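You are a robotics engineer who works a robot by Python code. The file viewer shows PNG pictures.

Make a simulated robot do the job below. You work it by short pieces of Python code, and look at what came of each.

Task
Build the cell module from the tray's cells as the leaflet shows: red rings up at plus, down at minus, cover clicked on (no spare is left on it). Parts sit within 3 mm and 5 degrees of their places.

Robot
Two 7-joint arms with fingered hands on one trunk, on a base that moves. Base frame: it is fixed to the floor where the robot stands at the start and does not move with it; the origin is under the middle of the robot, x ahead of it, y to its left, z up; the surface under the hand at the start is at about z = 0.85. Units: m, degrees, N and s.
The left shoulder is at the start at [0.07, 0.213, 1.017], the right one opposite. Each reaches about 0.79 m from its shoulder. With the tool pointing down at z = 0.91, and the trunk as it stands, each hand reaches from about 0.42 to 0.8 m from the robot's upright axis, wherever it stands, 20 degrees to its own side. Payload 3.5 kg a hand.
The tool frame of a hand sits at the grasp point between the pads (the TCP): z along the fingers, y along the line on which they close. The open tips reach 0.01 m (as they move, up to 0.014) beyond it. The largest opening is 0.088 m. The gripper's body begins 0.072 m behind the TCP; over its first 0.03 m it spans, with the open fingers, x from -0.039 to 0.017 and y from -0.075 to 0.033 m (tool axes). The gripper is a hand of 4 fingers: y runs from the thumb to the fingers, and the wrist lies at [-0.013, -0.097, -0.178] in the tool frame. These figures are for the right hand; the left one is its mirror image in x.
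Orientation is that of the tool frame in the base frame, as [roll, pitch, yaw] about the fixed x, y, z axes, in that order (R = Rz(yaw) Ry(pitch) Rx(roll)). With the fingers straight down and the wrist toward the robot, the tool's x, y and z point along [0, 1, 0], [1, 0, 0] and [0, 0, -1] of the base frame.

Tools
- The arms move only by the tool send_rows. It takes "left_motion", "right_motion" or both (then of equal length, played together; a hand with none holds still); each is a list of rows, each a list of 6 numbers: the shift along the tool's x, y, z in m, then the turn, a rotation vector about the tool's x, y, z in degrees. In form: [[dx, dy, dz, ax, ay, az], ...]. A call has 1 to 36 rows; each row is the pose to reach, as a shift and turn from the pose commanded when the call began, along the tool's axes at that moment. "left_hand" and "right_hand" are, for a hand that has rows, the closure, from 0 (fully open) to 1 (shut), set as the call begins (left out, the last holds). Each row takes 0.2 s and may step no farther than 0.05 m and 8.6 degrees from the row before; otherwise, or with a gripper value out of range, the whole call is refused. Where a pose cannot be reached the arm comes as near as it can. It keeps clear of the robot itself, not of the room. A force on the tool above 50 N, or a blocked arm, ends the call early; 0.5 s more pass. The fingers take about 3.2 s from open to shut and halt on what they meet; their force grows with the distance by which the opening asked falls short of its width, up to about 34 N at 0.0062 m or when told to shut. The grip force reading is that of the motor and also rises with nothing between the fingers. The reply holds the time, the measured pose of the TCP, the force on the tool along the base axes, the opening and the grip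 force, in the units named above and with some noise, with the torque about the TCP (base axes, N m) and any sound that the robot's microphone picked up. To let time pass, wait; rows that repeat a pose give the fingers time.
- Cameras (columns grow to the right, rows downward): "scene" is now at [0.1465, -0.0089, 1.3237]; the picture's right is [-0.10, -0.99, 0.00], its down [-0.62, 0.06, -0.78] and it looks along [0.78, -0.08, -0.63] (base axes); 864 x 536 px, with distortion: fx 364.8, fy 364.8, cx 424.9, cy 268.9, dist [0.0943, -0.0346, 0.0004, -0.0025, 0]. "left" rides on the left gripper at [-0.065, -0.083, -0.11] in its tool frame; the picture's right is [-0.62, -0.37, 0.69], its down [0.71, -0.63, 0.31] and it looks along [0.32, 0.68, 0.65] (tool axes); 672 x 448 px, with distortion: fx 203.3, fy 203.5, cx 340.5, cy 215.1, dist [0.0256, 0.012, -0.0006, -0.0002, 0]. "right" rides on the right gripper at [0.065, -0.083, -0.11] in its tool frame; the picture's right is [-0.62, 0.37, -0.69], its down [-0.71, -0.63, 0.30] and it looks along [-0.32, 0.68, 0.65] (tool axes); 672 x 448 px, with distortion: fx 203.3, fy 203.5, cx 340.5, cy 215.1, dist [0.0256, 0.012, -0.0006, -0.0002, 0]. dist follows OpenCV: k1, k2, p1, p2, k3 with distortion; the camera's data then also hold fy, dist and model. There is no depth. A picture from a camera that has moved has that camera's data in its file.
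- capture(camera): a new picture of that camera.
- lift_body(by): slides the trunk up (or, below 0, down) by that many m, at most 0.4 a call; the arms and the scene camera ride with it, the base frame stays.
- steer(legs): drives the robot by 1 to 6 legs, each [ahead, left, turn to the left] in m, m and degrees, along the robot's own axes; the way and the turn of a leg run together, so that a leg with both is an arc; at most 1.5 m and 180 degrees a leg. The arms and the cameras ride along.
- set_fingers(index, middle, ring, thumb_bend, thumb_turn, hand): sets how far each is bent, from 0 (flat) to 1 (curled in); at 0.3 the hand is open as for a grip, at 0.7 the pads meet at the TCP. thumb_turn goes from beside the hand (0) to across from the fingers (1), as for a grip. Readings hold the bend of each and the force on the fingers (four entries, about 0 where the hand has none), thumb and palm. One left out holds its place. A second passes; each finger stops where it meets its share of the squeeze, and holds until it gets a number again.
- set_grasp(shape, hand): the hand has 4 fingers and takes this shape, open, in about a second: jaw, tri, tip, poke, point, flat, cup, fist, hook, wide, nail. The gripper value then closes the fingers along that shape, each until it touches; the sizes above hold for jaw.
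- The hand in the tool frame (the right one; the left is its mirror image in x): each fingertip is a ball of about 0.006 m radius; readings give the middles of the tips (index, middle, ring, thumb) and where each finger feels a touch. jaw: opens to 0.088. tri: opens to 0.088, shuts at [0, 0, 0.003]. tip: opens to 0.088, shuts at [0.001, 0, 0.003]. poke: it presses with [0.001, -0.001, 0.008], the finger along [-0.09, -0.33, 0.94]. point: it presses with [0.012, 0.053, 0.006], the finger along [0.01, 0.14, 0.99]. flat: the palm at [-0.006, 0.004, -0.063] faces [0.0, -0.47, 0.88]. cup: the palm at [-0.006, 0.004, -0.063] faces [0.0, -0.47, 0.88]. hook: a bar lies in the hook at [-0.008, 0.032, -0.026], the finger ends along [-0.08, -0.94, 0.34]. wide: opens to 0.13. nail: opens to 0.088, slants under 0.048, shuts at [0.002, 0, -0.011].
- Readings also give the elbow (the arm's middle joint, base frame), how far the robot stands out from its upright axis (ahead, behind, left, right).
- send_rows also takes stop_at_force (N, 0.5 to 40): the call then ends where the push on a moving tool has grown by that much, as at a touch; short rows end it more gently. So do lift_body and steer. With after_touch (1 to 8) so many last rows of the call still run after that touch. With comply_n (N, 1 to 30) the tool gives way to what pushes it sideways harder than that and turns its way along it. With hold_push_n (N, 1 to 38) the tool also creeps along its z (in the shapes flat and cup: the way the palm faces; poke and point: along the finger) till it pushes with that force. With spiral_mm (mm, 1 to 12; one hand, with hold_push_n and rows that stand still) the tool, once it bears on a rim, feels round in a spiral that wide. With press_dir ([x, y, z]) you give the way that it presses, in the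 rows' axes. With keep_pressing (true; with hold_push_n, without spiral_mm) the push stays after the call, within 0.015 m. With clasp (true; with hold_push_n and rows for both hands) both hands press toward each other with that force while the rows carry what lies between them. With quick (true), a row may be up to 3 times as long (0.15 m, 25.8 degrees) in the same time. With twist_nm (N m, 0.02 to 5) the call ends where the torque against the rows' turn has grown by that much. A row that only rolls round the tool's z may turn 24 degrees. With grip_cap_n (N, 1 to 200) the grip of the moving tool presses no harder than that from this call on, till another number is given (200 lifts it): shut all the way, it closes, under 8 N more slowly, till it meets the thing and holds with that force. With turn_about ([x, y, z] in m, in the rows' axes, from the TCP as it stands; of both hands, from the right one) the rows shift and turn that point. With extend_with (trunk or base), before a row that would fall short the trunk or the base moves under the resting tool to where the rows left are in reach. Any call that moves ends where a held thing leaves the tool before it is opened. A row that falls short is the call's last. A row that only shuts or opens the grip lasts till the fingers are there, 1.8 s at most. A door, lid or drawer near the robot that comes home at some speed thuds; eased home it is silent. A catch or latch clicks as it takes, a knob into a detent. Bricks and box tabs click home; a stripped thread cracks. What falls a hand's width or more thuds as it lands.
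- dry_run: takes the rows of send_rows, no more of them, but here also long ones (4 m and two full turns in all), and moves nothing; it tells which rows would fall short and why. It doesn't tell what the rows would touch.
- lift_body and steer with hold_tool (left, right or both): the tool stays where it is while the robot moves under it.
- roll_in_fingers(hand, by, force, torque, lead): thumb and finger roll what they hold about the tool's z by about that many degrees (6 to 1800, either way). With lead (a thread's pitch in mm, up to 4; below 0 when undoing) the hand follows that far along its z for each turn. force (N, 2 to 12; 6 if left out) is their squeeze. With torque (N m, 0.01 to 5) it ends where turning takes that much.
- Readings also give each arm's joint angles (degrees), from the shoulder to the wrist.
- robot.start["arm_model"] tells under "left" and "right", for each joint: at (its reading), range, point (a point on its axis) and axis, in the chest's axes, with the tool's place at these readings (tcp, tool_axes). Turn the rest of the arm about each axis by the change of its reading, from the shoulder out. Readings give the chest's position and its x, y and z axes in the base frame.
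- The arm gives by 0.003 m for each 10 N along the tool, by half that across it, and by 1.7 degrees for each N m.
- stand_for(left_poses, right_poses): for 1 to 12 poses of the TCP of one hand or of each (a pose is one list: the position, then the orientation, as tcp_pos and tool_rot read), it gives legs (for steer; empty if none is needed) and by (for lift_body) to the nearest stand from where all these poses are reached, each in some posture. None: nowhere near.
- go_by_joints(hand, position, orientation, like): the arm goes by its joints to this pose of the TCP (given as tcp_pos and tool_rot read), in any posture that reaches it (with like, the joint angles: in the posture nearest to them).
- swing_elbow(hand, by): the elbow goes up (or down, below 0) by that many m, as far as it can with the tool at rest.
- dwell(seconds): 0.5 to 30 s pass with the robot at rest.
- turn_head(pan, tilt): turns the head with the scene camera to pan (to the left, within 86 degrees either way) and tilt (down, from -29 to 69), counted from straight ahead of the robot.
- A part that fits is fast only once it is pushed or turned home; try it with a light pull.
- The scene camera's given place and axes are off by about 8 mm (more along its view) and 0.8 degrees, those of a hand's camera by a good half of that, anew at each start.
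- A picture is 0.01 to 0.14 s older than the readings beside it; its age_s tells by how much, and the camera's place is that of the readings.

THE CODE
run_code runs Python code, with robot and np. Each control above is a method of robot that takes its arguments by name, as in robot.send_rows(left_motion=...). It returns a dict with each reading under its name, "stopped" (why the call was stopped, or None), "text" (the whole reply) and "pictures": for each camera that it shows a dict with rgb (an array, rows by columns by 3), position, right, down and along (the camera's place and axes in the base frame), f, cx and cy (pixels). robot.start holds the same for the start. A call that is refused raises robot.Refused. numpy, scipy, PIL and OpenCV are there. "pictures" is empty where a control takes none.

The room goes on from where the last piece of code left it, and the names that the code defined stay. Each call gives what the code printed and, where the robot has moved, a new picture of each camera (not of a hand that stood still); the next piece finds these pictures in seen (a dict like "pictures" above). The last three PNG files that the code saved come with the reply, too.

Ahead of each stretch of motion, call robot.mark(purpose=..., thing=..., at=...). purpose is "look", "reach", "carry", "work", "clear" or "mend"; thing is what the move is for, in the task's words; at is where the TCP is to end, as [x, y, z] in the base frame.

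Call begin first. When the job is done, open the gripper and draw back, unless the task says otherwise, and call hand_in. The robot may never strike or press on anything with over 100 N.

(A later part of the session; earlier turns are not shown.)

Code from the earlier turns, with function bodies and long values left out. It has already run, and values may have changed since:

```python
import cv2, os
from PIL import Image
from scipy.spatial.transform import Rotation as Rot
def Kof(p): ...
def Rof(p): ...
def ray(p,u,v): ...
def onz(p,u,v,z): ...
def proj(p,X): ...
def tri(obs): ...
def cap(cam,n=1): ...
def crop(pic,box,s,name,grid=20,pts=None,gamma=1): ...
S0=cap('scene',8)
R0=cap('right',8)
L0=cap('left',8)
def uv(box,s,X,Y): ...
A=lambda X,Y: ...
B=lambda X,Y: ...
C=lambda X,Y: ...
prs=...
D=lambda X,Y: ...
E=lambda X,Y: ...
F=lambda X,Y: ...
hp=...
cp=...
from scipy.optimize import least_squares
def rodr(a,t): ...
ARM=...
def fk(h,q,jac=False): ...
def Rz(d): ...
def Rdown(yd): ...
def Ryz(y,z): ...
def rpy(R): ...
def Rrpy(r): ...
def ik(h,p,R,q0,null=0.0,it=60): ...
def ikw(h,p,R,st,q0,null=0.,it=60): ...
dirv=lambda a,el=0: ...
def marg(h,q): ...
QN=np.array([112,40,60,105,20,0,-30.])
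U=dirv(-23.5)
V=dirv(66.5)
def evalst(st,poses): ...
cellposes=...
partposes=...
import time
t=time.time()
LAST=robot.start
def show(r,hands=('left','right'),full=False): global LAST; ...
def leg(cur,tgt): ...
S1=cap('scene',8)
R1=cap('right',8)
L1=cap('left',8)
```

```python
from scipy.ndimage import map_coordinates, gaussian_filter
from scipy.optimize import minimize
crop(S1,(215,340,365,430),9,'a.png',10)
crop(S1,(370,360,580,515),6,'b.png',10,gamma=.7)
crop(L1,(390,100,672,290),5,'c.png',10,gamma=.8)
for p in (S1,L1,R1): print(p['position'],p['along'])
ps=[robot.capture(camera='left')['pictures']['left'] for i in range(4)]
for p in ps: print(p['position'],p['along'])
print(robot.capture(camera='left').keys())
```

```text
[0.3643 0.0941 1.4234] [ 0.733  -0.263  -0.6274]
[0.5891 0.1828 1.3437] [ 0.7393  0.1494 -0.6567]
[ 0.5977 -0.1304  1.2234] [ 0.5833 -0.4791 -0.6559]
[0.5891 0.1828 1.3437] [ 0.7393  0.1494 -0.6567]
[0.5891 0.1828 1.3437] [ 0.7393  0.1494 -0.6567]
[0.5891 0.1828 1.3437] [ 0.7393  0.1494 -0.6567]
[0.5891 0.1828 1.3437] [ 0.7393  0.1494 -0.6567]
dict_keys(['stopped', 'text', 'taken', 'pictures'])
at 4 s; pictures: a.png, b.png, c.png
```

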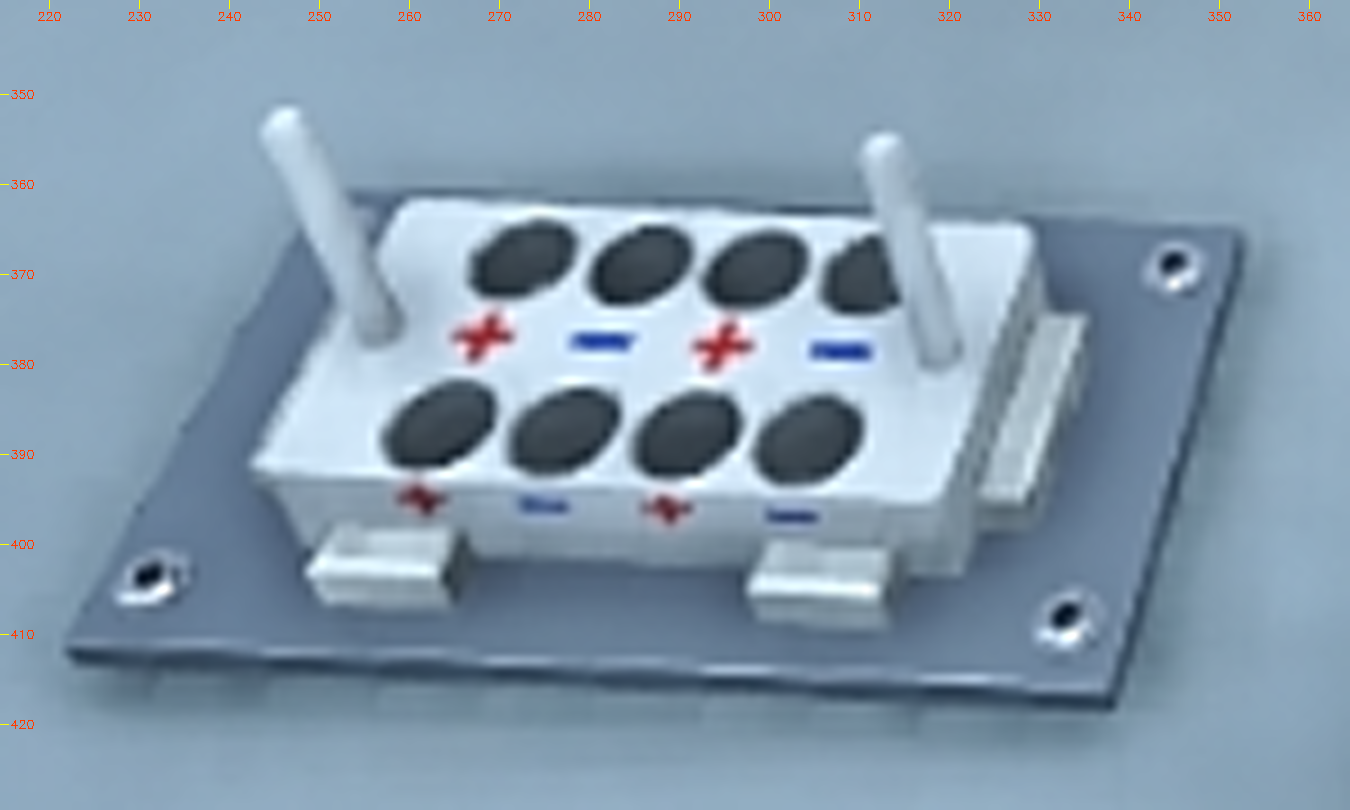

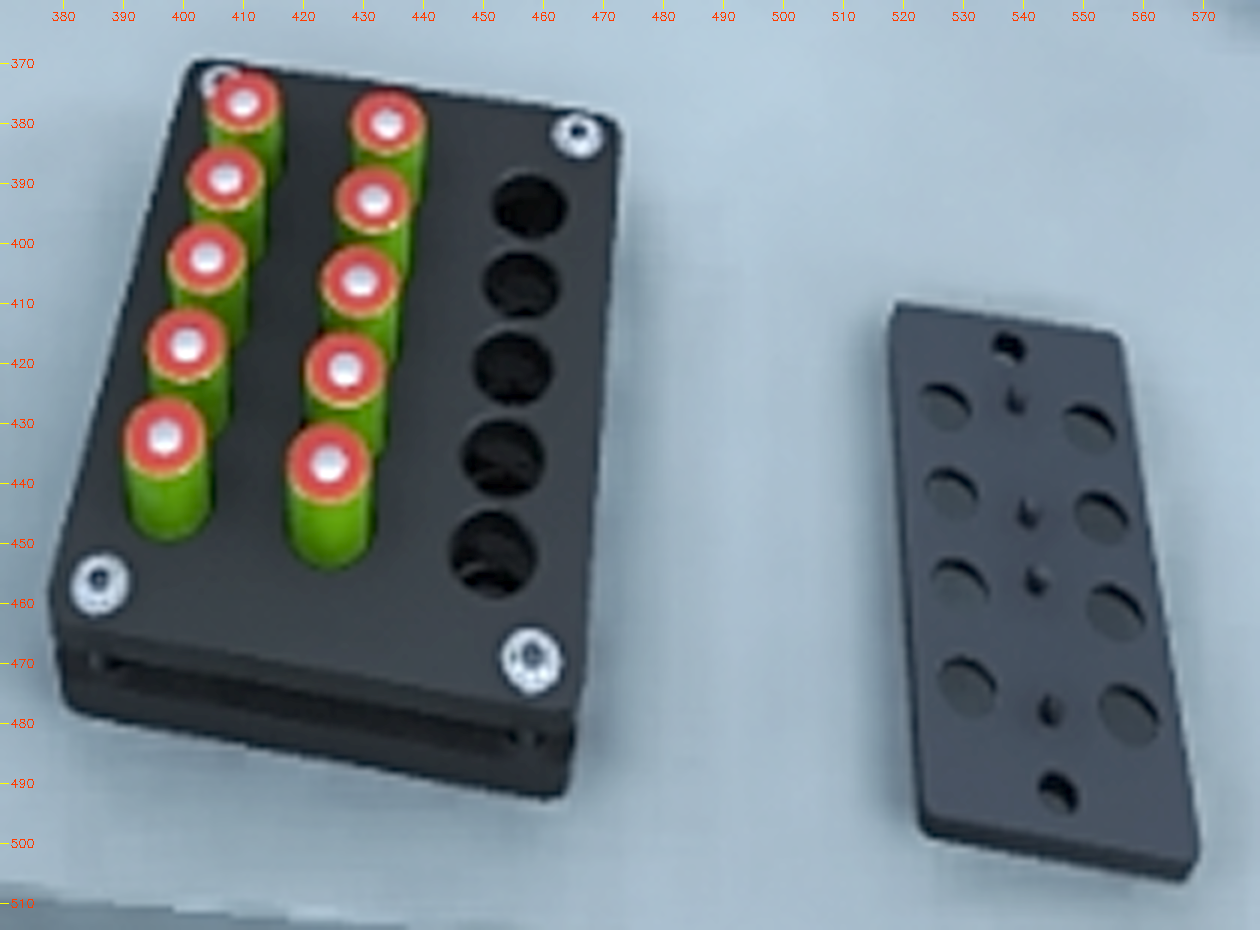

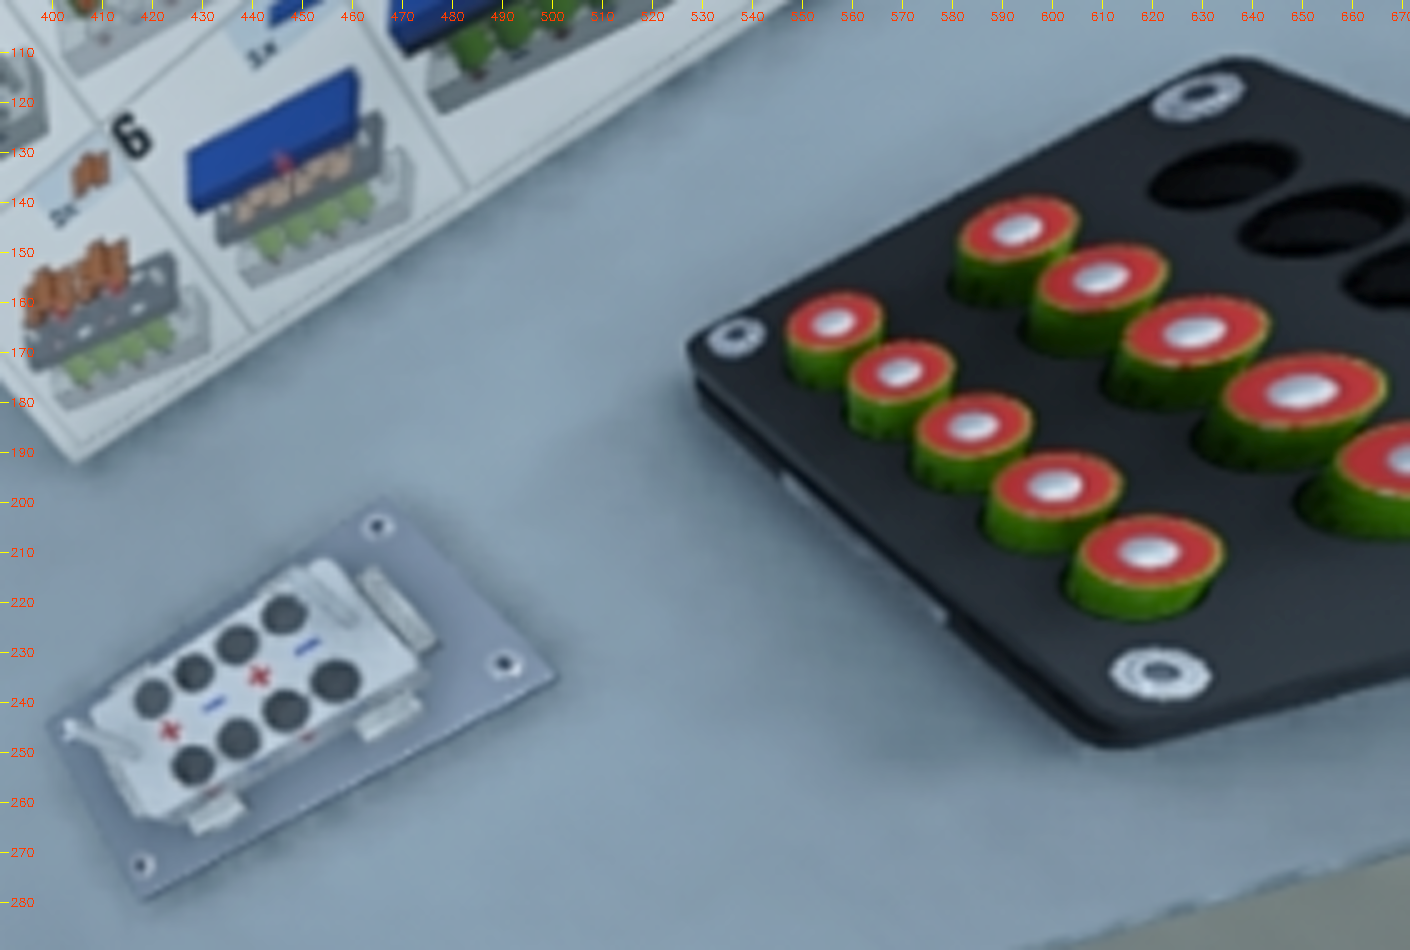

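```python
# ---- model ----
PAR=dict(hold=np.array([.796,.183,.879,-23.5]),hg=np.array([.022,.036]),tray=np.array([.635,-.014,.930,-30.]),tg=np.array([.022,.038,.027]),plate=np.array([.552,-.156,.869,-28.5]),post=np.array([.053]),
  scene=np.zeros(6),left=np.zeros(6),right=np.zeros(6),b0=np.zeros(3))
SIG=dict(scene=np.r_[[.006]*3,[.012]*3],left=np.r_[[.004]*3,[.007]*3],right=np.r_[[.004]*3,[.007]*3],b0=np.array([.004,.004,.005]))
for i in (1,2):
    for j in range(5): PAR[f'c{i}{j}']=np.zeros(2);SIG[f'c{i}{j}']=np.array([.0004]*2)
def point(n,P=None):
    P=P or PAR
    if n[0] in'nf' and len(n)==2:
        h=P['hold'];return h[:3]+Rz(h[3])@np.array([P['hg'][1]*(.5 if n[0]=='f' else -.5),(1.5-int(n[1]))*P['hg'][0],0])
    if n[0]=='c' and len(n)==3:
        t=P['tray'];g=P['tg'];i,j=int(n[1]),int(n[2]);d=P.get(n,np.zeros(2))
        return t[:3]+Rz(t[3])@np.array([(j-2)*g[0]+d[0],(2-i)*g[1]+d[1],-g[2]*(i==3)])
    if n[0]=='e' and len(n)==3:
        t=P['tray'];g=P['tg'];i,j=int(n[1]),int(n[2]);return t[:3]+Rz(t[3])@np.array([(j-2)*g[0],(2-i)*g[1],-g[2]])
    if n[0]=='w':
        t=P['plate'];k=int(n[1]);return t[:3]+Rz(t[3])@np.array([(k%4-1.5)*P['hg'][0],P['hg'][1]*(.5 if k<4 else -.5),0])
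    if n in('q0','q1'):
        t=P['plate'];return t[:3]+Rz(t[3])@np.array([P['post'][0]*(1 if n=='q1' else -1),0,0])
    return P[n]
PICS={};OBS={}
def addpic(name,p,cam,base=None,sig=(.0006,.0012)):
    PICS[name]=dict(p,cam=cam,base=base,name=name);PAR['j'+name]=np.zeros(6);SIG['j'+name]=np.r_[[sig[0]]*3,[sig[1]]*3];OBS.setdefault(name,{})
def rv(v):
    t=np.linalg.norm(v);return rodr(v/t,t) if t>1e-12 else np.eye(3)
def cor(p,cam=None,P=None,base=None):
    P=P or PAR
    if isinstance(p,str):p=PICS[p]
    cam=cam or p['cam'];
    if '_R' not in p:p['_R']=Rof(p)
    R=p['_R'];o=p['position']+R@P[cam][:3];R=R@rv(P[cam][3:])
    b=p.get('base') or base
    if b: Rb=rv(np.array([0,0,P[b][2]]));c=np.array([.7,0,0]);o=c+Rb@(o-c)+np.r_[P[b][:2],0];R=Rb@R
    if 'name' in p: j=P['j'+p['name']];o=o+j[:3];R=rv(j[3:])@R
    q={k:v for k,v in p.items() if k not in('name','base','_R')};q.update(position=o,right=R[:,0],down=R[:,1],along=R[:,2]);return q
def fproj(p,X):
    Xc=(np.atleast_2d(X)-p['position'])@np.array([p['right'],p['down'],p['along']]).T
    x=Xc[:,0]/Xc[:,2];y=Xc[:,1]/Xc[:,2];k1,k2,p1,p2,k3=p['dist'];r2=x*x+y*y;d=1+k1*r2+k2*r2*r2
    return np.c_[p['f']*(x*d+2*p1*x*y+p2*(r2+2*x*x))+p['cx'],p['fy']*(y*d+p1*(r2+2*y*y)+2*p2*x*y)+p['cy']]
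def circ(c,r,n=48,R=np.eye(3)):
    a=np.linspace(0,2*np.pi,n,endpoint=False);return np.array(c)+r*np.c_[np.cos(a),np.sin(a),0*a]@R.T
def chan(p,kind):
    im=p['rgb'].astype(float)
    return {'dark':-im.mean(2),'red':im[...,0],'light':im.mean(2)}[kind]
def fitc(p,c,r,kind,search=3,R=np.eye(3),off=(0,0)):
    im=gaussian_filter(chan(p,kind),.5);c2=fproj(p,c)[0];e=fproj(p,circ(c,r,48,R))-c2
    t=np.roll(e,-1,0)-np.roll(e,1,0);nn=np.c_[t[:,1],-t[:,0]];nn/=np.linalg.norm(nn,axis=1)[:,None];nn*=np.sign((nn*e).sum(1))[:,None]
    def sc(x):
        q=c2+x[:2]+e*x[2];a=q-.7*nn;b=q+.7*nn
        d=map_coordinates(im,[a[:,1],a[:,0]],order=1,mode='nearest')-map_coordinates(im,[b[:,1],b[:,0]],order=1,mode='nearest')
        return -np.mean(np.sign(d)*np.sqrt(abs(d)+4)-2*np.sign(d))
    g=[(sc(np.array([a+off[0],b+off[1],1])),a+off[0],b+off[1]) for a in np.arange(-search,search+.1) for b in np.arange(-search,search+.1)];_,a,b=min(g)
    x0=np.array([a,b,1.]);s=minimize(sc,x0,method='Nelder-Mead',options=dict(initial_simplex=np.vstack([x0,x0+np.diag([.4,.4,.04])]),xatol=.005,fatol=1e-4))
    return c2+s.x[:2],s.x[2]*r,-s.fun
def spec(n):
    if n[0] in 'nf':return .0097,'dark'
    if n[0]=='e' or n[:2]=='c3':return .0097,'dark'
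    if n[0]=='c':return .009,'red'
    if n[0]=='w':return .006,'dark'
    return .004,'dark'
def detect(name,names,search=3,verb=True):
    p=cor(name);o=[]
    for n in names:
        r,k=spec(n);c2=fproj(p,point(n))[0]
        u,rr,s=fitc(p,point(n),r,k,search);OBS[name][n]=(u,.25);o.append(f'{n}({u[0]-c2[0]:.1f},{u[1]-c2[1]:.1f} r{rr*1000:.1f} s{s:.1f})')
    if verb:print(name,' '.join(o))
EXTRA=[]
def ba(keys=None,verb=True):
    keys=keys or list(PAR);sz=np.cumsum([0]+[len(PAR[k]) for k in keys])
    def un(x):
        P=dict(PAR);P.update({k:x[sz[i]:sz[i+1]] for i,k in enumerate(keys)});return P
    def res(x,parts=False):
        P=un(x);out={};pts={}
        for nm,ob in OBS.items():
            if not ob:continue
            for n in ob:
                if n not in pts:pts[n]=point(n,P)
            out[nm]=((fproj(cor(nm,P=P),np.array([pts[n] for n in ob]))-np.array([v[0] for v in ob.values()]))/np.array([[v[1]] for v in ob.values()])).ravel()
        if parts:return out
        return np.concatenate(list(out.values())+[P[k]/SIG[k] for k in SIG]+[f(P) for f in EXTRA])
    s=least_squares(res,np.concatenate([PAR[k] for k in keys]),x_scale='jac',loss='soft_l1',f_scale=2,max_nfev=25);PAR.update(un(s.x))
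    sd=np.sqrt(np.diag(np.linalg.pinv(s.jac.T@s.jac)))
    if verb:
        print({k:round(float(np.sqrt((v**2).mean())),2) for k,v in res(s.x,True).items()})
        for i,k in enumerate(keys):
            if not(k[0]=='j' or (k[0]=='c' and len(k)==3)):print(k,PAR[k],'+-',sd[sz[i]:sz[i+1]])
for n,p,c,b in [('S0',S0,'scene','b0'),('R0',R0,'right','b0'),('L0',L0,'left','b0'),('S1',S1,'scene',None),('R1',R1,'right',None),('L1',L1,'left',None)]: addpic(n,p,c,b)
def man(name,f,d,s=.5):
    for k,v in d.items():OBS[name][k]=(np.array(f(*v)),s)
man('S0',A,{k:v[0] for k,v in hp.items() if k[0]!='p'});man('L0',D,{k:v[1] for k,v in hp.items() if k[0]!='p'})
ren={'h0':'c30','h4':'c34','pl_near':'q0','pl_far':'q1'}
for k,v in prs.items():
    k=ren.get(k,k)
    if k[0] in'cwq':man('S0',B,{k:v[0]});man('R0',C,{k:v[1]})
for k,v in cp.items(): k=ren.get(k,k);man('S0',B,{k:v[0]});man('L0',E,{k:v[1]})
man('S1',lambda X,Y:uv((215,340),9,X,Y),dict(n0=(440,424),n3=(808,440),f0=(523,260),f2=(756,269)))
man('S1',lambda X,Y:uv((370,360),6,X,Y),dict(c10=(165,437),c14=(243,102),c20=(329,464),c24=(388,123),c30=(493,554),q0=(1057,792),q1=(1009,348)))
man('L1',lambda X,Y:uv((390,100),5,X,Y),dict(n0=(193,765),n3=(336,680),f0=(152,699),f3=(284,614),c10=(1150,552),c14=(834,322),c24=(1017,230)))
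ba()
crop(R1,(0,110,220,448),4,'a.png',20,pts=fproj(cor('R1'),np.array([point(n) for n in 'c14 c24 c23 c34 c33 q1 w0 w1 w2 w3 w4 w5 w6 w7'.split()])),gamma=.7)
```

```text
{'S0': 0.23, 'R0': 0.28, 'L0': 0.27, 'S1': 0.25, 'L1': 0.21}
hold [  0.7945   0.1851   0.8869 -23.4057] +- [0.0036 0.0037 0.0048 0.5323]
hg [0.0224 0.0358] +- [0.0002 0.0005]
tray [  0.6399  -0.0124   0.9286 -28.9063] +- [0.0031 0.0031 0.0041 0.3583]
tg [0.0224 0.0381 0.0269] +- [0.0002 0.0005 0.0006]
plate [  0.5542  -0.1563   0.8689 -27.7919] +- [0.0032 0.0035 0.0046 0.3367]
post [0.0529] +- [0.0006]
scene [ 0.0038  0.0055 -0.0012  0.0118 -0.0078 -0.0007] +- [0.0034 0.0035 0.0036 0.0044 0.005  0.0047]
left [-0.0024 -0.      0.0033 -0.0013  0.0001 -0.0006] +- [0.0032 0.003  0.0029 0.0047 0.0047 0.0046]
right [ 0.0016  0.0008 -0.0014 -0.0023  0.0003  0.0007] +- [0.003  0.0031 0.0031 0.0056 0.0057 0.0051]
b0 [ 0.0006  0.0004 -0.001 ] +- [0.0023 0.0015 0.0023]
at 4 s; pictures: a.png
```

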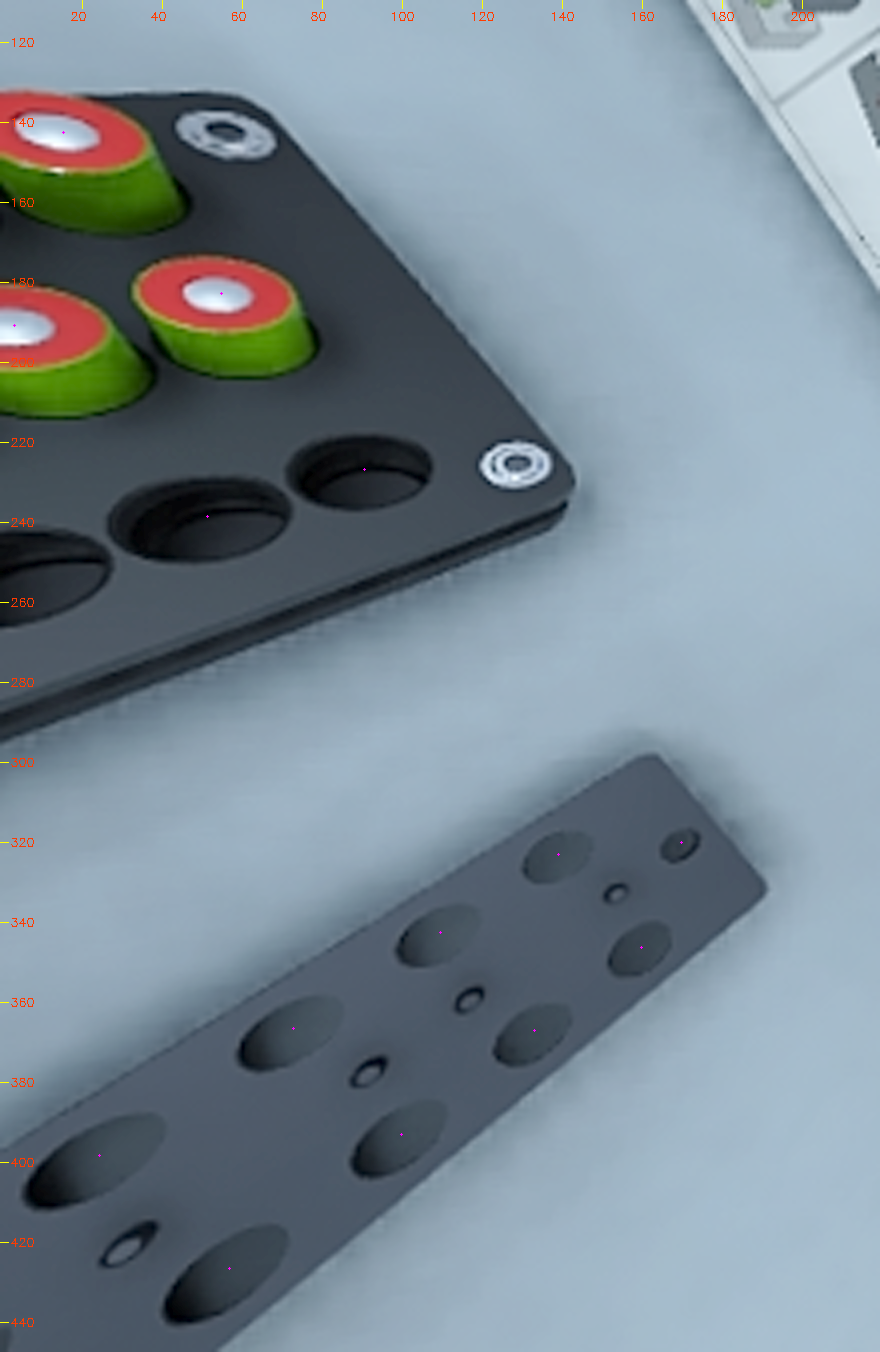

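```python
HN=[a+str(i) for a in'nf' for i in range(4)];CN=[f'c{i}{j}' for i in(1,2,3) for j in range(5)];WN=[f'w{i}' for i in range(8)]+['q0','q1']
detect('S0',HN[:-1]+CN+WN,1);detect('S1',HN[:-1]+CN+WN,1);detect('L0',HN+CN+'w0 w1 w2 w3 w5 w6 w7 q0 q1'.split(),1)
detect('L1',HN+'c10 c11 c12 c13 c14 c21 c22 c23 c24 c34'.split(),1);detect('R0','c13 c14 c21 c22 c23 c24 c30 c31 c32 c33 c34'.split()+WN,1);detect('R1','c24 c34 c33 q1'.split()+WN[:8],1)
ba()
RD1=LAST
def pose(r,h): return np.array(r[h+'_tcp_pos']),Rrpy(r[h+'_tool_rot'])
def tipsw(r,h):
    p,R=pose(r,h);return p+np.array(r[h+'_fingertips'])@R.T
def ball(p,c,r=.006,n=40):
    d=c-p['position'];return fproj(p,circ(c,r,n,Ryz([.3,.5,.8],d)))
def multi(items,name,cols=None):
    ims=[]
    for it in items:
        p,box,s,pts=it[:4];crop(p,box,s,'/tmp/_t.png',10 if s>=5 else 20,pts,gamma=it[4] if len(it)>4 else .8);ims.append(np.array(Image.open('/tmp/_t.png')))
    cols=cols or len(ims);H=max(i.shape[0] for i in ims);W=max(i.shape[1] for i in ims);rows=-(-len(ims)//cols)
    o=np.zeros((H*rows,W*cols,3),np.uint8)
    for k,i in enumerate(ims):o[k//cols*H:k//cols*H+i.shape[0],k%cols*W:k%cols*W+i.shape[1]]=i
    Image.fromarray(o).save(name)
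def around(p,X,w,h=None):
    u,v=fproj(p,X).mean(0);h=h or w;H,W=p['rgb'].shape[:2];x0=int(np.clip(u-w/2,0,W-w));y0=int(np.clip(v-h/2,0,H-h));return (x0,y0,x0+w,y0+h)
it=[]
for nm,h in[('S1','left'),('S1','right'),('L1','left'),('R1','right')]:
    p=cor(nm);T=tipsw(RD1,h);pts=np.vstack([ball(p,t) for t in T])
    it+=[(p,around(p,T[1],50,36),10,pts),(p,around(p,T[3],50,36),10,pts)]
multi(it,'a.png',2)
```

```text
S0 n0(0.2,-0.0 r8.9 s8.5) n1(0.1,-0.1 r9.0 s7.7) n2(0.1,-0.0 r8.9 s8.4) n3(0.1,-0.0 r8.8 s8.5) f0(0.0,0.1 r8.8 s8.2) f1(0.1,-0.0 r8.7 s8.6) f2(0.0,0.1 r8.9 s8.4) c10(1.9,0.4 r6.7 s5.8) c11(1.3,1.0 r6.9 s5.5) c12(1.2,0.8 r6.9 s6.0) c13(1.2,0.8 r7.0 s5.9) c14(2.1,0.8 r7.6 s3.9) c20(-0.1,0.3 r9.3 s7.2) c21(-0.0,0.1 r9.3 s6.5) c22(0.1,0.2 r9.2 s6.0) c23(-0.1,0.3 r9.3 s6.3) c24(-0.5,1.1 r6.9 s5.2) c30(0.1,0.3 r9.5 s2.9) c31(0.1,0.3 r9.3 s2.9) c32(-0.2,0.1 r9.7 s2.6) c33(0.2,0.1 r9.3 s2.5) c34(0.2,0.2 r9.3 s2.6) w0(0.0,0.2 r6.3 s3.0) w1(0.1,0.1 r6.4 s3.4) w2(0.1,0.2 r6.4 s3.5) w3(0.2,-0.1 r6.1 s3.5) w4(0.2,-1.3 r4.2 s3.2) w5(0.1,0.1 r6.2 s3.2) w6(0.3,-0.6 r5.3 s3.3) w7(0.2,0.1 r6.2 s3.4) q0(0.0,0.2 r4.3 s3.9) q1(0.3,-0.1 r4.4 s3.8)
S1 n0(-0.0,0.0 r9.4 s8.4) n1(0.1,0.1 r9.3 s8.4) n2(0.2,-0.0 r9.3 s8.6) n3(0.1,0.0 r9.5 s8.4) f0(0.1,-0.1 r9.3 s8.4) f1(0.1,0.2 r9.3 s8.9) f2(0.0,0.1 r9.3 s8.5) c10(-0.1,0.1 r9.3 s7.5) c11(-0.0,0.1 r9.2 s7.7) c12(-0.0,0.1 r9.3 s7.7) c13(0.1,0.1 r9.4 s7.4) c14(-0.1,0.1 r9.3 s6.8) c20(-0.1,0.1 r9.2 s7.3) c21(-0.0,0.1 r9.2 s7.7) c22(0.0,0.0 r9.3 s7.5) c23(-0.1,0.2 r9.3 s7.4) c24(0.2,0.1 r9.2 s7.6) c30(0.3,0.1 r9.8 s3.1) c31(0.3,0.2 r9.8 s3.2) c32(0.3,0.2 r9.8 s3.2) c33(0.3,0.2 r9.7 s3.1) c34(0.2,0.1 r9.7 s3.2) w0(0.2,-0.1 r6.6 s2.2) w1(0.2,-0.2 r6.7 s1.9) w2(0.2,-0.1 r6.6 s2.2) w3(0.3,-0.1 r6.6 s2.3) w4(0.2,0.0 r6.7 s2.4) w5(0.3,0.0 r6.7 s2.3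) w6(0.2,-0.1 r6.5 s2.6) w7(0.3,-0.2 r6.6 s2.3) q0(0.3,0.0 r4.3 s3.3) q1(0.4,-0.3 r3.8 s3.8)
L0 n0(-0.0,-0.0 r7.9 s6.6) n1(0.1,-0.1 r8.1 s6.0) n2(0.0,-0.0 r8.4 s6.0) n3(0.1,-0.1 r8.1 s6.3) f0(0.0,0.2 r7.8 s6.0) f1(-0.1,0.2 r8.1 s6.4) f2(-0.0,0.1 r8.4 s6.5) f3(-0.2,0.5 r7.2 s6.5) c10(0.0,0.2 r9.4 s5.4) c11(0.1,0.0 r9.1 s5.1) c12(-0.0,0.0 r9.2 s5.0) c13(0.1,0.4 r8.8 s4.8) c14(0.3,0.2 r3.8 s4.3) c20(0.2,0.1 r9.6 s5.3) c21(0.1,-0.1 r9.2 s5.2) c22(0.0,0.1 r9.3 s5.1) c23(0.1,0.1 r9.3 s5.1) c24(-0.4,-0.6 r10.6 s3.4) c30(0.1,-0.1 r9.4 s2.1) c31(0.2,-0.2 r9.7 s2.0) c32(0.2,-0.1 r9.5 s2.0) c33(0.0,0.1 r9.2 s2.0) c34(0.2,0.1 r9.3 s2.1) w0(-0.2,-0.2 r6.5 s2.3) w1(-0.1,-0.2 r6.4 s2.5) w2(0.0,-0.3 r6.3 s2.4) w3(-0.2,-0.2 r6.3 s2.6) w5(-0.2,-0.1 r6.5 s2.7) w6(0.0,-0.2 r6.4 s2.5) w7(-0.2,-0.0 r6.4 s2.7) q0(-0.0,-0.4 r4.2 s3.1) q1(-0.2,0.0 r4.2 s2.9)
L1 n0(-0.2,0.0 r9.1 s6.5) n1(0.0,0.1 r8.9 s6.4) n2(0.0,0.1 r9.1 s6.7) n3(0.1,-0.0 r9.3 s6.6) f0(0.0,0.1 r9.0 s6.1) f1(0.0,0.2 r8.8 s6.8) f2(-0.1,0.3 r9.1 s6.5) f3(0.1,0.2 r9.1 s6.4) c10(-0.3,0.2 r9.2 s6.2) c11(-0.2,0.2 r9.1 s6.1) c12(-0.1,0.2 r9.2 s6.2) c13(-0.1,0.2 r9.3 s6.1) c14(-0.2,0.2 r9.2 s6.1) c21(-0.2,0.2 r9.1 s6.0) c22(-0.2,0.2 r9.2 s6.2) c23(0.0,0.2 r9.2 s6.0) c24(-0.1,0.1 r9.2 s6.1) c34(0.3,0.2 r10.0 s2.3)
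R0 c13(-0.5,0.6 r8.4 s4.7) c14(-0.9,1.0 r7.8 s4.6) c21(0.4,0.4 r9.1 s7.1) c22(0.5,0.5 r9.1 s6.9) c23(0.3,0.4 r9.2 s7.1) c24(-0.4,0.4 r8.9 s6.2) c30(0.5,0.7 r9.6 s2.8) c31(0.5,0.7 r9.5 s2.6) c32(0.3,0.6 r9.5 s2.6) c33(0.1,0.5 r9.5 s2.5) c34(0.0,0.5 r9.4 s2.7) w0(0.3,0.1 r6.5 s2.3) w1(0.3,0.3 r6.6 s2.3) w2(0.3,0.2 r6.6 s2.1) w3(0.2,0.2 r6.5 s2.1) w4(0.4,0.3 r6.8 s1.7) w5(0.4,0.2 r6.7 s1.8) w6(0.2,0.1 r6.6 s1.8) w7(0.7,-0.0 r6.1 s1.8) q0(0.4,0.4 r4.4 s3.5) q1(0.1,0.4 r4.2 s3.6)
R1 c24(-0.6,0.3 r9.1 s6.7) c34(-0.4,0.6 r10.5 s3.1) c33(-0.6,0.6 r10.6 s3.1) q1(-0.1,0.7 r4.6 s2.9) w0(-0.4,1.2 r6.7 s2.7) w1(-0.3,0.9 r6.7 s2.5) w2(-0.5,0.9 r6.7 s2.2) w3(-0.1,0.6 r6.7 s2.0) w4(-0.4,1.3 r6.7 s2.9) w5(-0.3,1.1 r6.7 s2.4) w6(-0.2,0.9 r6.7 s2.3) w7(-0.1,0.6 r6.7 s2.4)
{'S0': 1.77, 'R0': 0.7, 'L0': 0.67, 'S1': 0.41, 'R1': 0.41, 'L1': 0.36}
hold [  0.7953   0.1865   0.8901 -23.418 ] +- [0.0031 0.0031 0.0039 0.3305]
hg [0.0224 0.0358] +- [0.0001 0.0003]
tray [  0.6416  -0.0114   0.9287 -28.9016] +- [0.0028 0.0028 0.0035 0.2746]
tg [0.0224 0.0381 0.027 ] +- [0.0002 0.0003 0.0003]
plate [  0.556   -0.1552   0.8685 -27.8634] +- [0.0029 0.0031 0.0038 0.2678]
post [0.053] +- [0.0004]
scene [ 0.0057  0.0042 -0.0015  0.0123 -0.0126  0.0038] +- [0.003  0.0029 0.0031 0.0025 0.0041 0.0036]
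left [-0.0024 -0.      0.0028 -0.0004 -0.0055 -0.0001] +- [0.0029 0.0028 0.0028 0.0036 0.0031 0.0035]
right [ 0.0007  0.0002 -0.0011  0.0009  0.0037  0.0049] +- [0.0027 0.0028 0.0028 0.0038 0.0036 0.0037]
b0 [ 0.0004  0.0006 -0.0026] +- [0.0017 0.0013 0.0013]
at 4 s; pictures: _t.png, a.png
```

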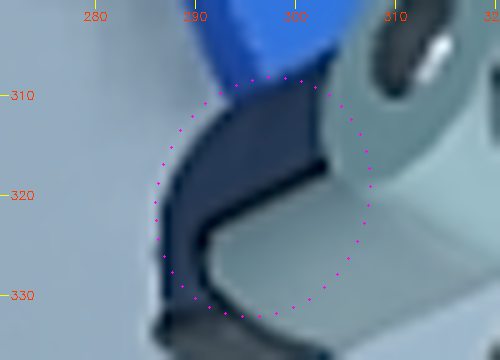

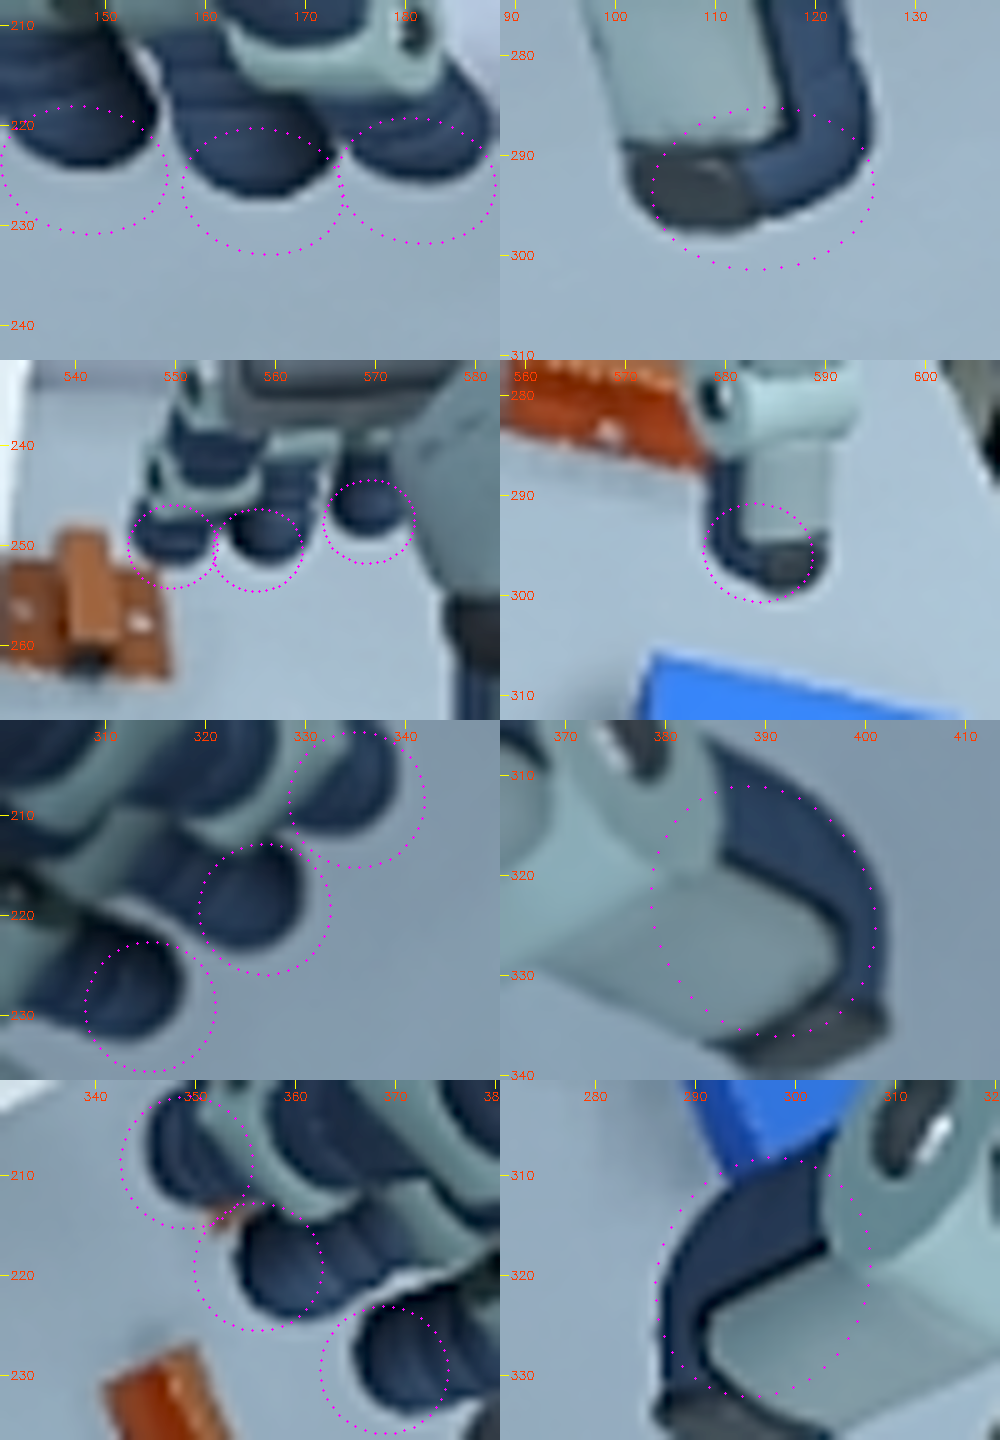

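```python
def crop(pic,box,s,name,grid=20,pts=None,gamma=1):
    im=pic['rgb'] if isinstance(pic,dict) else pic
    x0,y0,x1,y1=box
    c=cv2.resize(np.ascontiguousarray(im[y0:y1,x0:x1]),None,fx=s,fy=s,interpolation=cv2.INTER_CUBIC)
    if gamma!=1: c=(255*(c/255.)**gamma).astype(np.uint8)
    if grid:
        for x in range((x0//grid+1)*grid,x1,grid):
            X=int((x-x0+.5)*s); cv2.line(c,(X,0),(X,8),(255,255,0),1); cv2.putText(c,str(x),(X-12,20),0,.4,(255,60,0),1)
        for y in range((y0//grid+1)*grid,y1,grid):
            Y=int((y-y0+.5)*s); cv2.line(c,(0,Y),(8,Y),(255,255,0),1); cv2.putText(c,str(y),(10,Y+4),0,.4,(255,60,0),1)
    if pts is not None:
        for u,v in pts:
            if abs(u)<5e3 and abs(v)<5e3: cv2.circle(c,(int((u-x0+.5)*s),int((v-y0+.5)*s)),1,(255,0,255),-1)
    if name: Image.fromarray(c).save(name)
    return c
def multi(items,name,cols=None):
    ims=[crop(it[0],it[1],it[2],None,10 if it[2]>=5 else 20,it[3],gamma=it[4] if len(it)>4 else .8) for it in items]
    cols=cols or len(ims);H=max(i.shape[0] for i in ims);W=max(i.shape[1] for i in ims);rows=-(-len(ims)//cols)
    o=np.zeros((H*rows,W*cols,3),np.uint8)
    for k,i in enumerate(ims):o[k//cols*H:k//cols*H+i.shape[0],k%cols*W:k%cols*W+i.shape[1]]=i
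    Image.fromarray(o).save(name)
for nm,l in {'S0':'c10 c11 c12 c13 c14 c24 w4 w6','L0':'f3 c14 c24','R0':'c13 c14 c24 w7'}.items():
    for n in l.split():OBS[nm].pop(n)
def spec(n):
    if n[0] in 'nf':return .0096,'dark'
    if n[0]=='e' or n[:2]=='c3':return .0099,'dark'
    if n[0]=='c':return .0092,'red'
    if n[0]=='w':return .0067,'dark'
    return .0044,'dark'
def detect(name,names,search=3,verb=True):
    p=cor(name);o=[];H,W=p['rgb'].shape[:2]
    for n in names:
        r,k=spec(n);c2=fproj(p,point(n))[0];e=fproj(p,circ(point(n),r))
        if (point(n)-p['position'])@p['along']<.03 or e.min()<2 or e[:,0].max()>W-3 or e[:,1].max()>H-3:continue
        u,rr,s=fitc(p,point(n),r,k,search);ok=abs(rr/r-1)<.07 and s>(5.2 if (k=='red' or n[0] in'nf') else 1.6)
        if ok:OBS[name][n]=(u,.25)
        else:OBS[name].pop(n,None)
        o.append(('' if ok else 'X')+f'{n}({u[0]-c2[0]:.1f},{u[1]-c2[1]:.1f} r{rr*1000:.1f} s{s:.1f})')
    if verb:print(name,' '.join(o))
ba()
# ---- motion helpers ----
CMD={h:pose(LAST,h) for h in('left','right')}
def rvec(R):return Rot.from_matrix(R).as_rotvec()
def dense(wps,blend=.04):
    # wps: list of (p,R[,blend]); corners are rounded by quadratic blends
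    def lerp(a,b,t):return (a[0]+(b[0]-a[0])*t,a[1]@rv(rvec(a[1].T@b[1])*t))
    def dist(a,b):return max(np.linalg.norm(a[0]-b[0]),np.linalg.norm(rvec(a[1].T@b[1]))*.1,1e-6)
    W=[(np.array(w[0],float),w[1]) for w in wps];out=[];cur=W[0]
    for i in range(1,len(W)):
        if i==len(W)-1: out+=[lerp(cur,W[i],t) for t in np.linspace(0,1,40)];break
        b=wps[i][2] if len(wps[i])>2 else blend
        b1,b2=(b,b) if np.isscalar(b) else b
        a=lerp(W[i],cur,min(1,b1/dist(cur,W[i])));c=lerp(W[i],W[i+1],min(.5 if i<len(W)-2 else 1,b2/dist(W[i],W[i+1])))
        out+=[lerp(cur,a,t) for t in np.linspace(0,1,40)[:-1]]+[lerp(lerp(a,W[i],t),lerp(W[i],c,t),t) for t in np.linspace(0,1,20)[:-1]];cur=c
    return out,lerp
def plan(h,wps,v=.04,w=7.8,n=None,blend=.04):
    d,lerp=dense([CMD[h]]+list(wps),blend)
    s=np.r_[0,np.cumsum([max(np.linalg.norm(a[0]-b[0])/v,np.degrees(np.linalg.norm(rvec(a[1].T@b[1])))/w,1e-9) for a,b in zip(d,d[1:])])]
    def prof(n):
        i=np.arange(n);return np.minimum(1,np.minimum((i+1)*.4,(n-i)*.35))
    m=1
    while prof(m).sum()<s[-1]:m+=1
    n=max(n or 0,m);ss=np.cumsum(prof(n));ss*=s[-1]/ss[-1];o=[]
    for x in ss:
        k=min(np.searchsorted(s,x),len(s)-1);o.append(lerp(d[k-1],d[k],min(1,(x-s[k-1])/(s[k]-s[k-1]))))
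    return o
def torows(h,ps):
    p0,R0_=CMD[h];return [[float(x) for x in np.r_[R0_.T@(p-p0),np.degrees(rvec(R0_.T@R))]] for p,R in ps]
def go(left=None,right=None,v=.04,w=7.8,n=None,dry=False,blend=.04,quiet=False,**kw):
    W={h:x for h,x in(('left',left),('right',right)) if x is not None}
    N=max(len(plan(h,x,v,w,n,blend)) for h,x in W.items());PS={h:plan(h,x,v,w,N,blend) for h,x in W.items()}
    a={h+'_motion':torows(h,ps) for h,ps in PS.items()}
    if dry: print(N,'rows:',robot.dry_run(**a)['text']);return
    r=robot.send_rows(**a,**kw)
    for h in W: sync(r,h,PS[h][-1])
    show(r,() if quiet else tuple(W));return r
def sync(r,h,tgt=None):
    p,R=pose(r,h)
    if tgt is not None:
        e=p-tgt[0];er=rvec(R@tgt[1].T);print('  err',h,(e*1000).round(1),np.degrees(er).round(2))
        if r['stopped'] is None and np.linalg.norm(e)<.002: CMD[h]=(tgt[0]+.5*e,rv(.5*er)@tgt[1]);return
    CMD[h]=(p,R)
robot.mark(purpose='reach',thing='cell in the tray',at=[float(x) for x in point('c10')-[0,0,.007]])
r=robot.set_grasp(shape='tri',hand='left');show(r,('left',));print(r['left_fingertips'],r['left_bend'])
c=point('c10');print(c)
go(left=[(c+[0,0,.05],Rdown(-119))],dry=True)
go(left=[(c+[0,0,.05],Rdown(-104))],dry=True)
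```

```text
{'S0': 0.34, 'R0': 0.28, 'L0': 0.34, 'S1': 0.29, 'R1': 0.38, 'L1': 0.26}
hold [  0.7948   0.1854   0.8861 -23.3007] +- [0.0032 0.0032 0.0041 0.3279]
hg [0.0224 0.0359] +- [0.0002 0.0003]
tray [  0.6399  -0.0127   0.9277 -28.8741] +- [0.0028 0.0029 0.0036 0.2703]
tg [0.0224 0.0384 0.027 ] +- [0.0002 0.0003 0.0003]
plate [  0.5541  -0.1571   0.8682 -27.7808] +- [0.0029 0.0031 0.0038 0.2637]
post [0.053] +- [0.0004]
scene [ 0.0052  0.0042 -0.0013  0.0097 -0.0096 -0.0004] +- [0.003  0.0029 0.0032 0.0025 0.0041 0.0036]
left [-0.0029  0.0005  0.0032 -0.0006  0.0005 -0.0009] +- [0.0029 0.0028 0.0028 0.0036 0.0032 0.0035]
right [ 0.0012  0.0009 -0.0011 -0.0018  0.0026  0.0005] +- [0.0028 0.0029 0.0029 0.004  0.0037 0.0038]
b0 [-0.0001  0.0003 -0.0008] +- [0.0017 0.0013 0.0013]
t 5.0 stopped None base [0.2173, 0.1392, -14.0] chest [0.2232, 0.1376, 1.1173]
  left [0.6828, 0.2253, 1.2345] [-179.9, 0.0, 76.1] F [0.4, 0.1, 0.0] T [-0.01, 0.03, 0.01] op 0.0861 ff [0.0, 0.1, 0.0, 0.0, 0.0, 0.0] q [169.7, 33.6, 58.4, 101.0, 78.2, -32.8, -29.0]
[[-0.0068, 0.0484, 0.0017], [0.0065, 0.0499, 0.0029], [0.0215, -0.0071, -0.0425], [0.0001, -0.05, 0.0005]] [0.31, 0.3, 0.92, 0.3, 0.97]
[0.6191 0.0425 0.9277]
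16 rows: every row is in reach
left fingertips at the last pose, as now bent (base frame): [[0.587, 0.003, 0.977], [0.599, -0.005, 0.976], [0.638, 0.038, 1.021], [0.641, 0.086, 0.978]]
14 rows: every row is in reach
left fingertips at the last pose, as now bent (base frame): [[0.598, -0.004, 0.977], [0.611, -0.008, 0.976], [0.639, 0.044, 1.021], [0.629, 0.091, 0.978]]
at 5 s; pictures: scene
```

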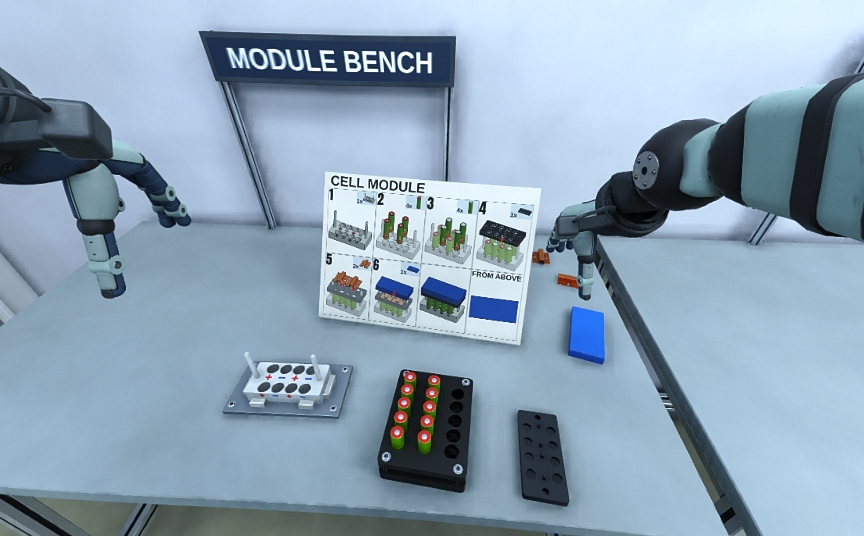

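```python
for n in('S1','L1','R1'):SIG['j'+n]=np.r_[[.0012]*3,[.0016]*3]
CELLS=[f'c{i}{j}' for i in(1,2) for j in range(5)]
addpic('S2',cap('scene',4),'scene');addpic('L2',cap('left',4),'left');addpic('R2',cap('right',4),'right')
detect('S2',HN[:-1]+CN+WN,2,False);detect('L2',HN+CN,2,False);detect('R2',['c24']+WN,2,False)
CMD={h:pose(LAST,h) for h in('left','right')}
c=point('c10')
r=go(left=[(c+[0,0,.035],Rdown(-116))],left_hand=0.70)
print(r['left_fingertips'],r['left_elbow'])
addpic('L3',cap('left',4),'left');addpic('S3',cap('scene',4),'scene');RD3=r
p=cor('L3');crop(p,(0,0,672,448),2,'a.png',50,np.vstack([fproj(p,circ(point(n),spec(n)[0],24)) for n in CN+WN]))
```

```text
err left [-0.7  0.9  0. ] [-0.09  0.04 -0.2 ]
t 8.9 stopped None base [0.2173, 0.1392, -14.0] chest [0.2251, 0.138, 1.1157]
  left [0.6184, 0.0434, 0.9627] [179.9, 0.0, -26.2] F [0.3, -0.4, 1.0] T [0.01, 0.02, -0.03] op 0.0257 ff [0.0, 0.0, 0.1, 0.1, 0.0, 0.0] q [123.9, 27.3, 59.6, 109.0, 26.4, -32.8, -93.6]
   left joints allow a turn about the tool's z of [90.0, -150.0]
[[-0.0063, 0.0197, 0.0025], [0.0067, 0.02, 0.0024], [0.021, -0.0063, -0.0459], [0.001, -0.0188, 0.0018]] [0.5974, 0.3813, 1.2582]
at 9 s; pictures: scene, left, a.png
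```

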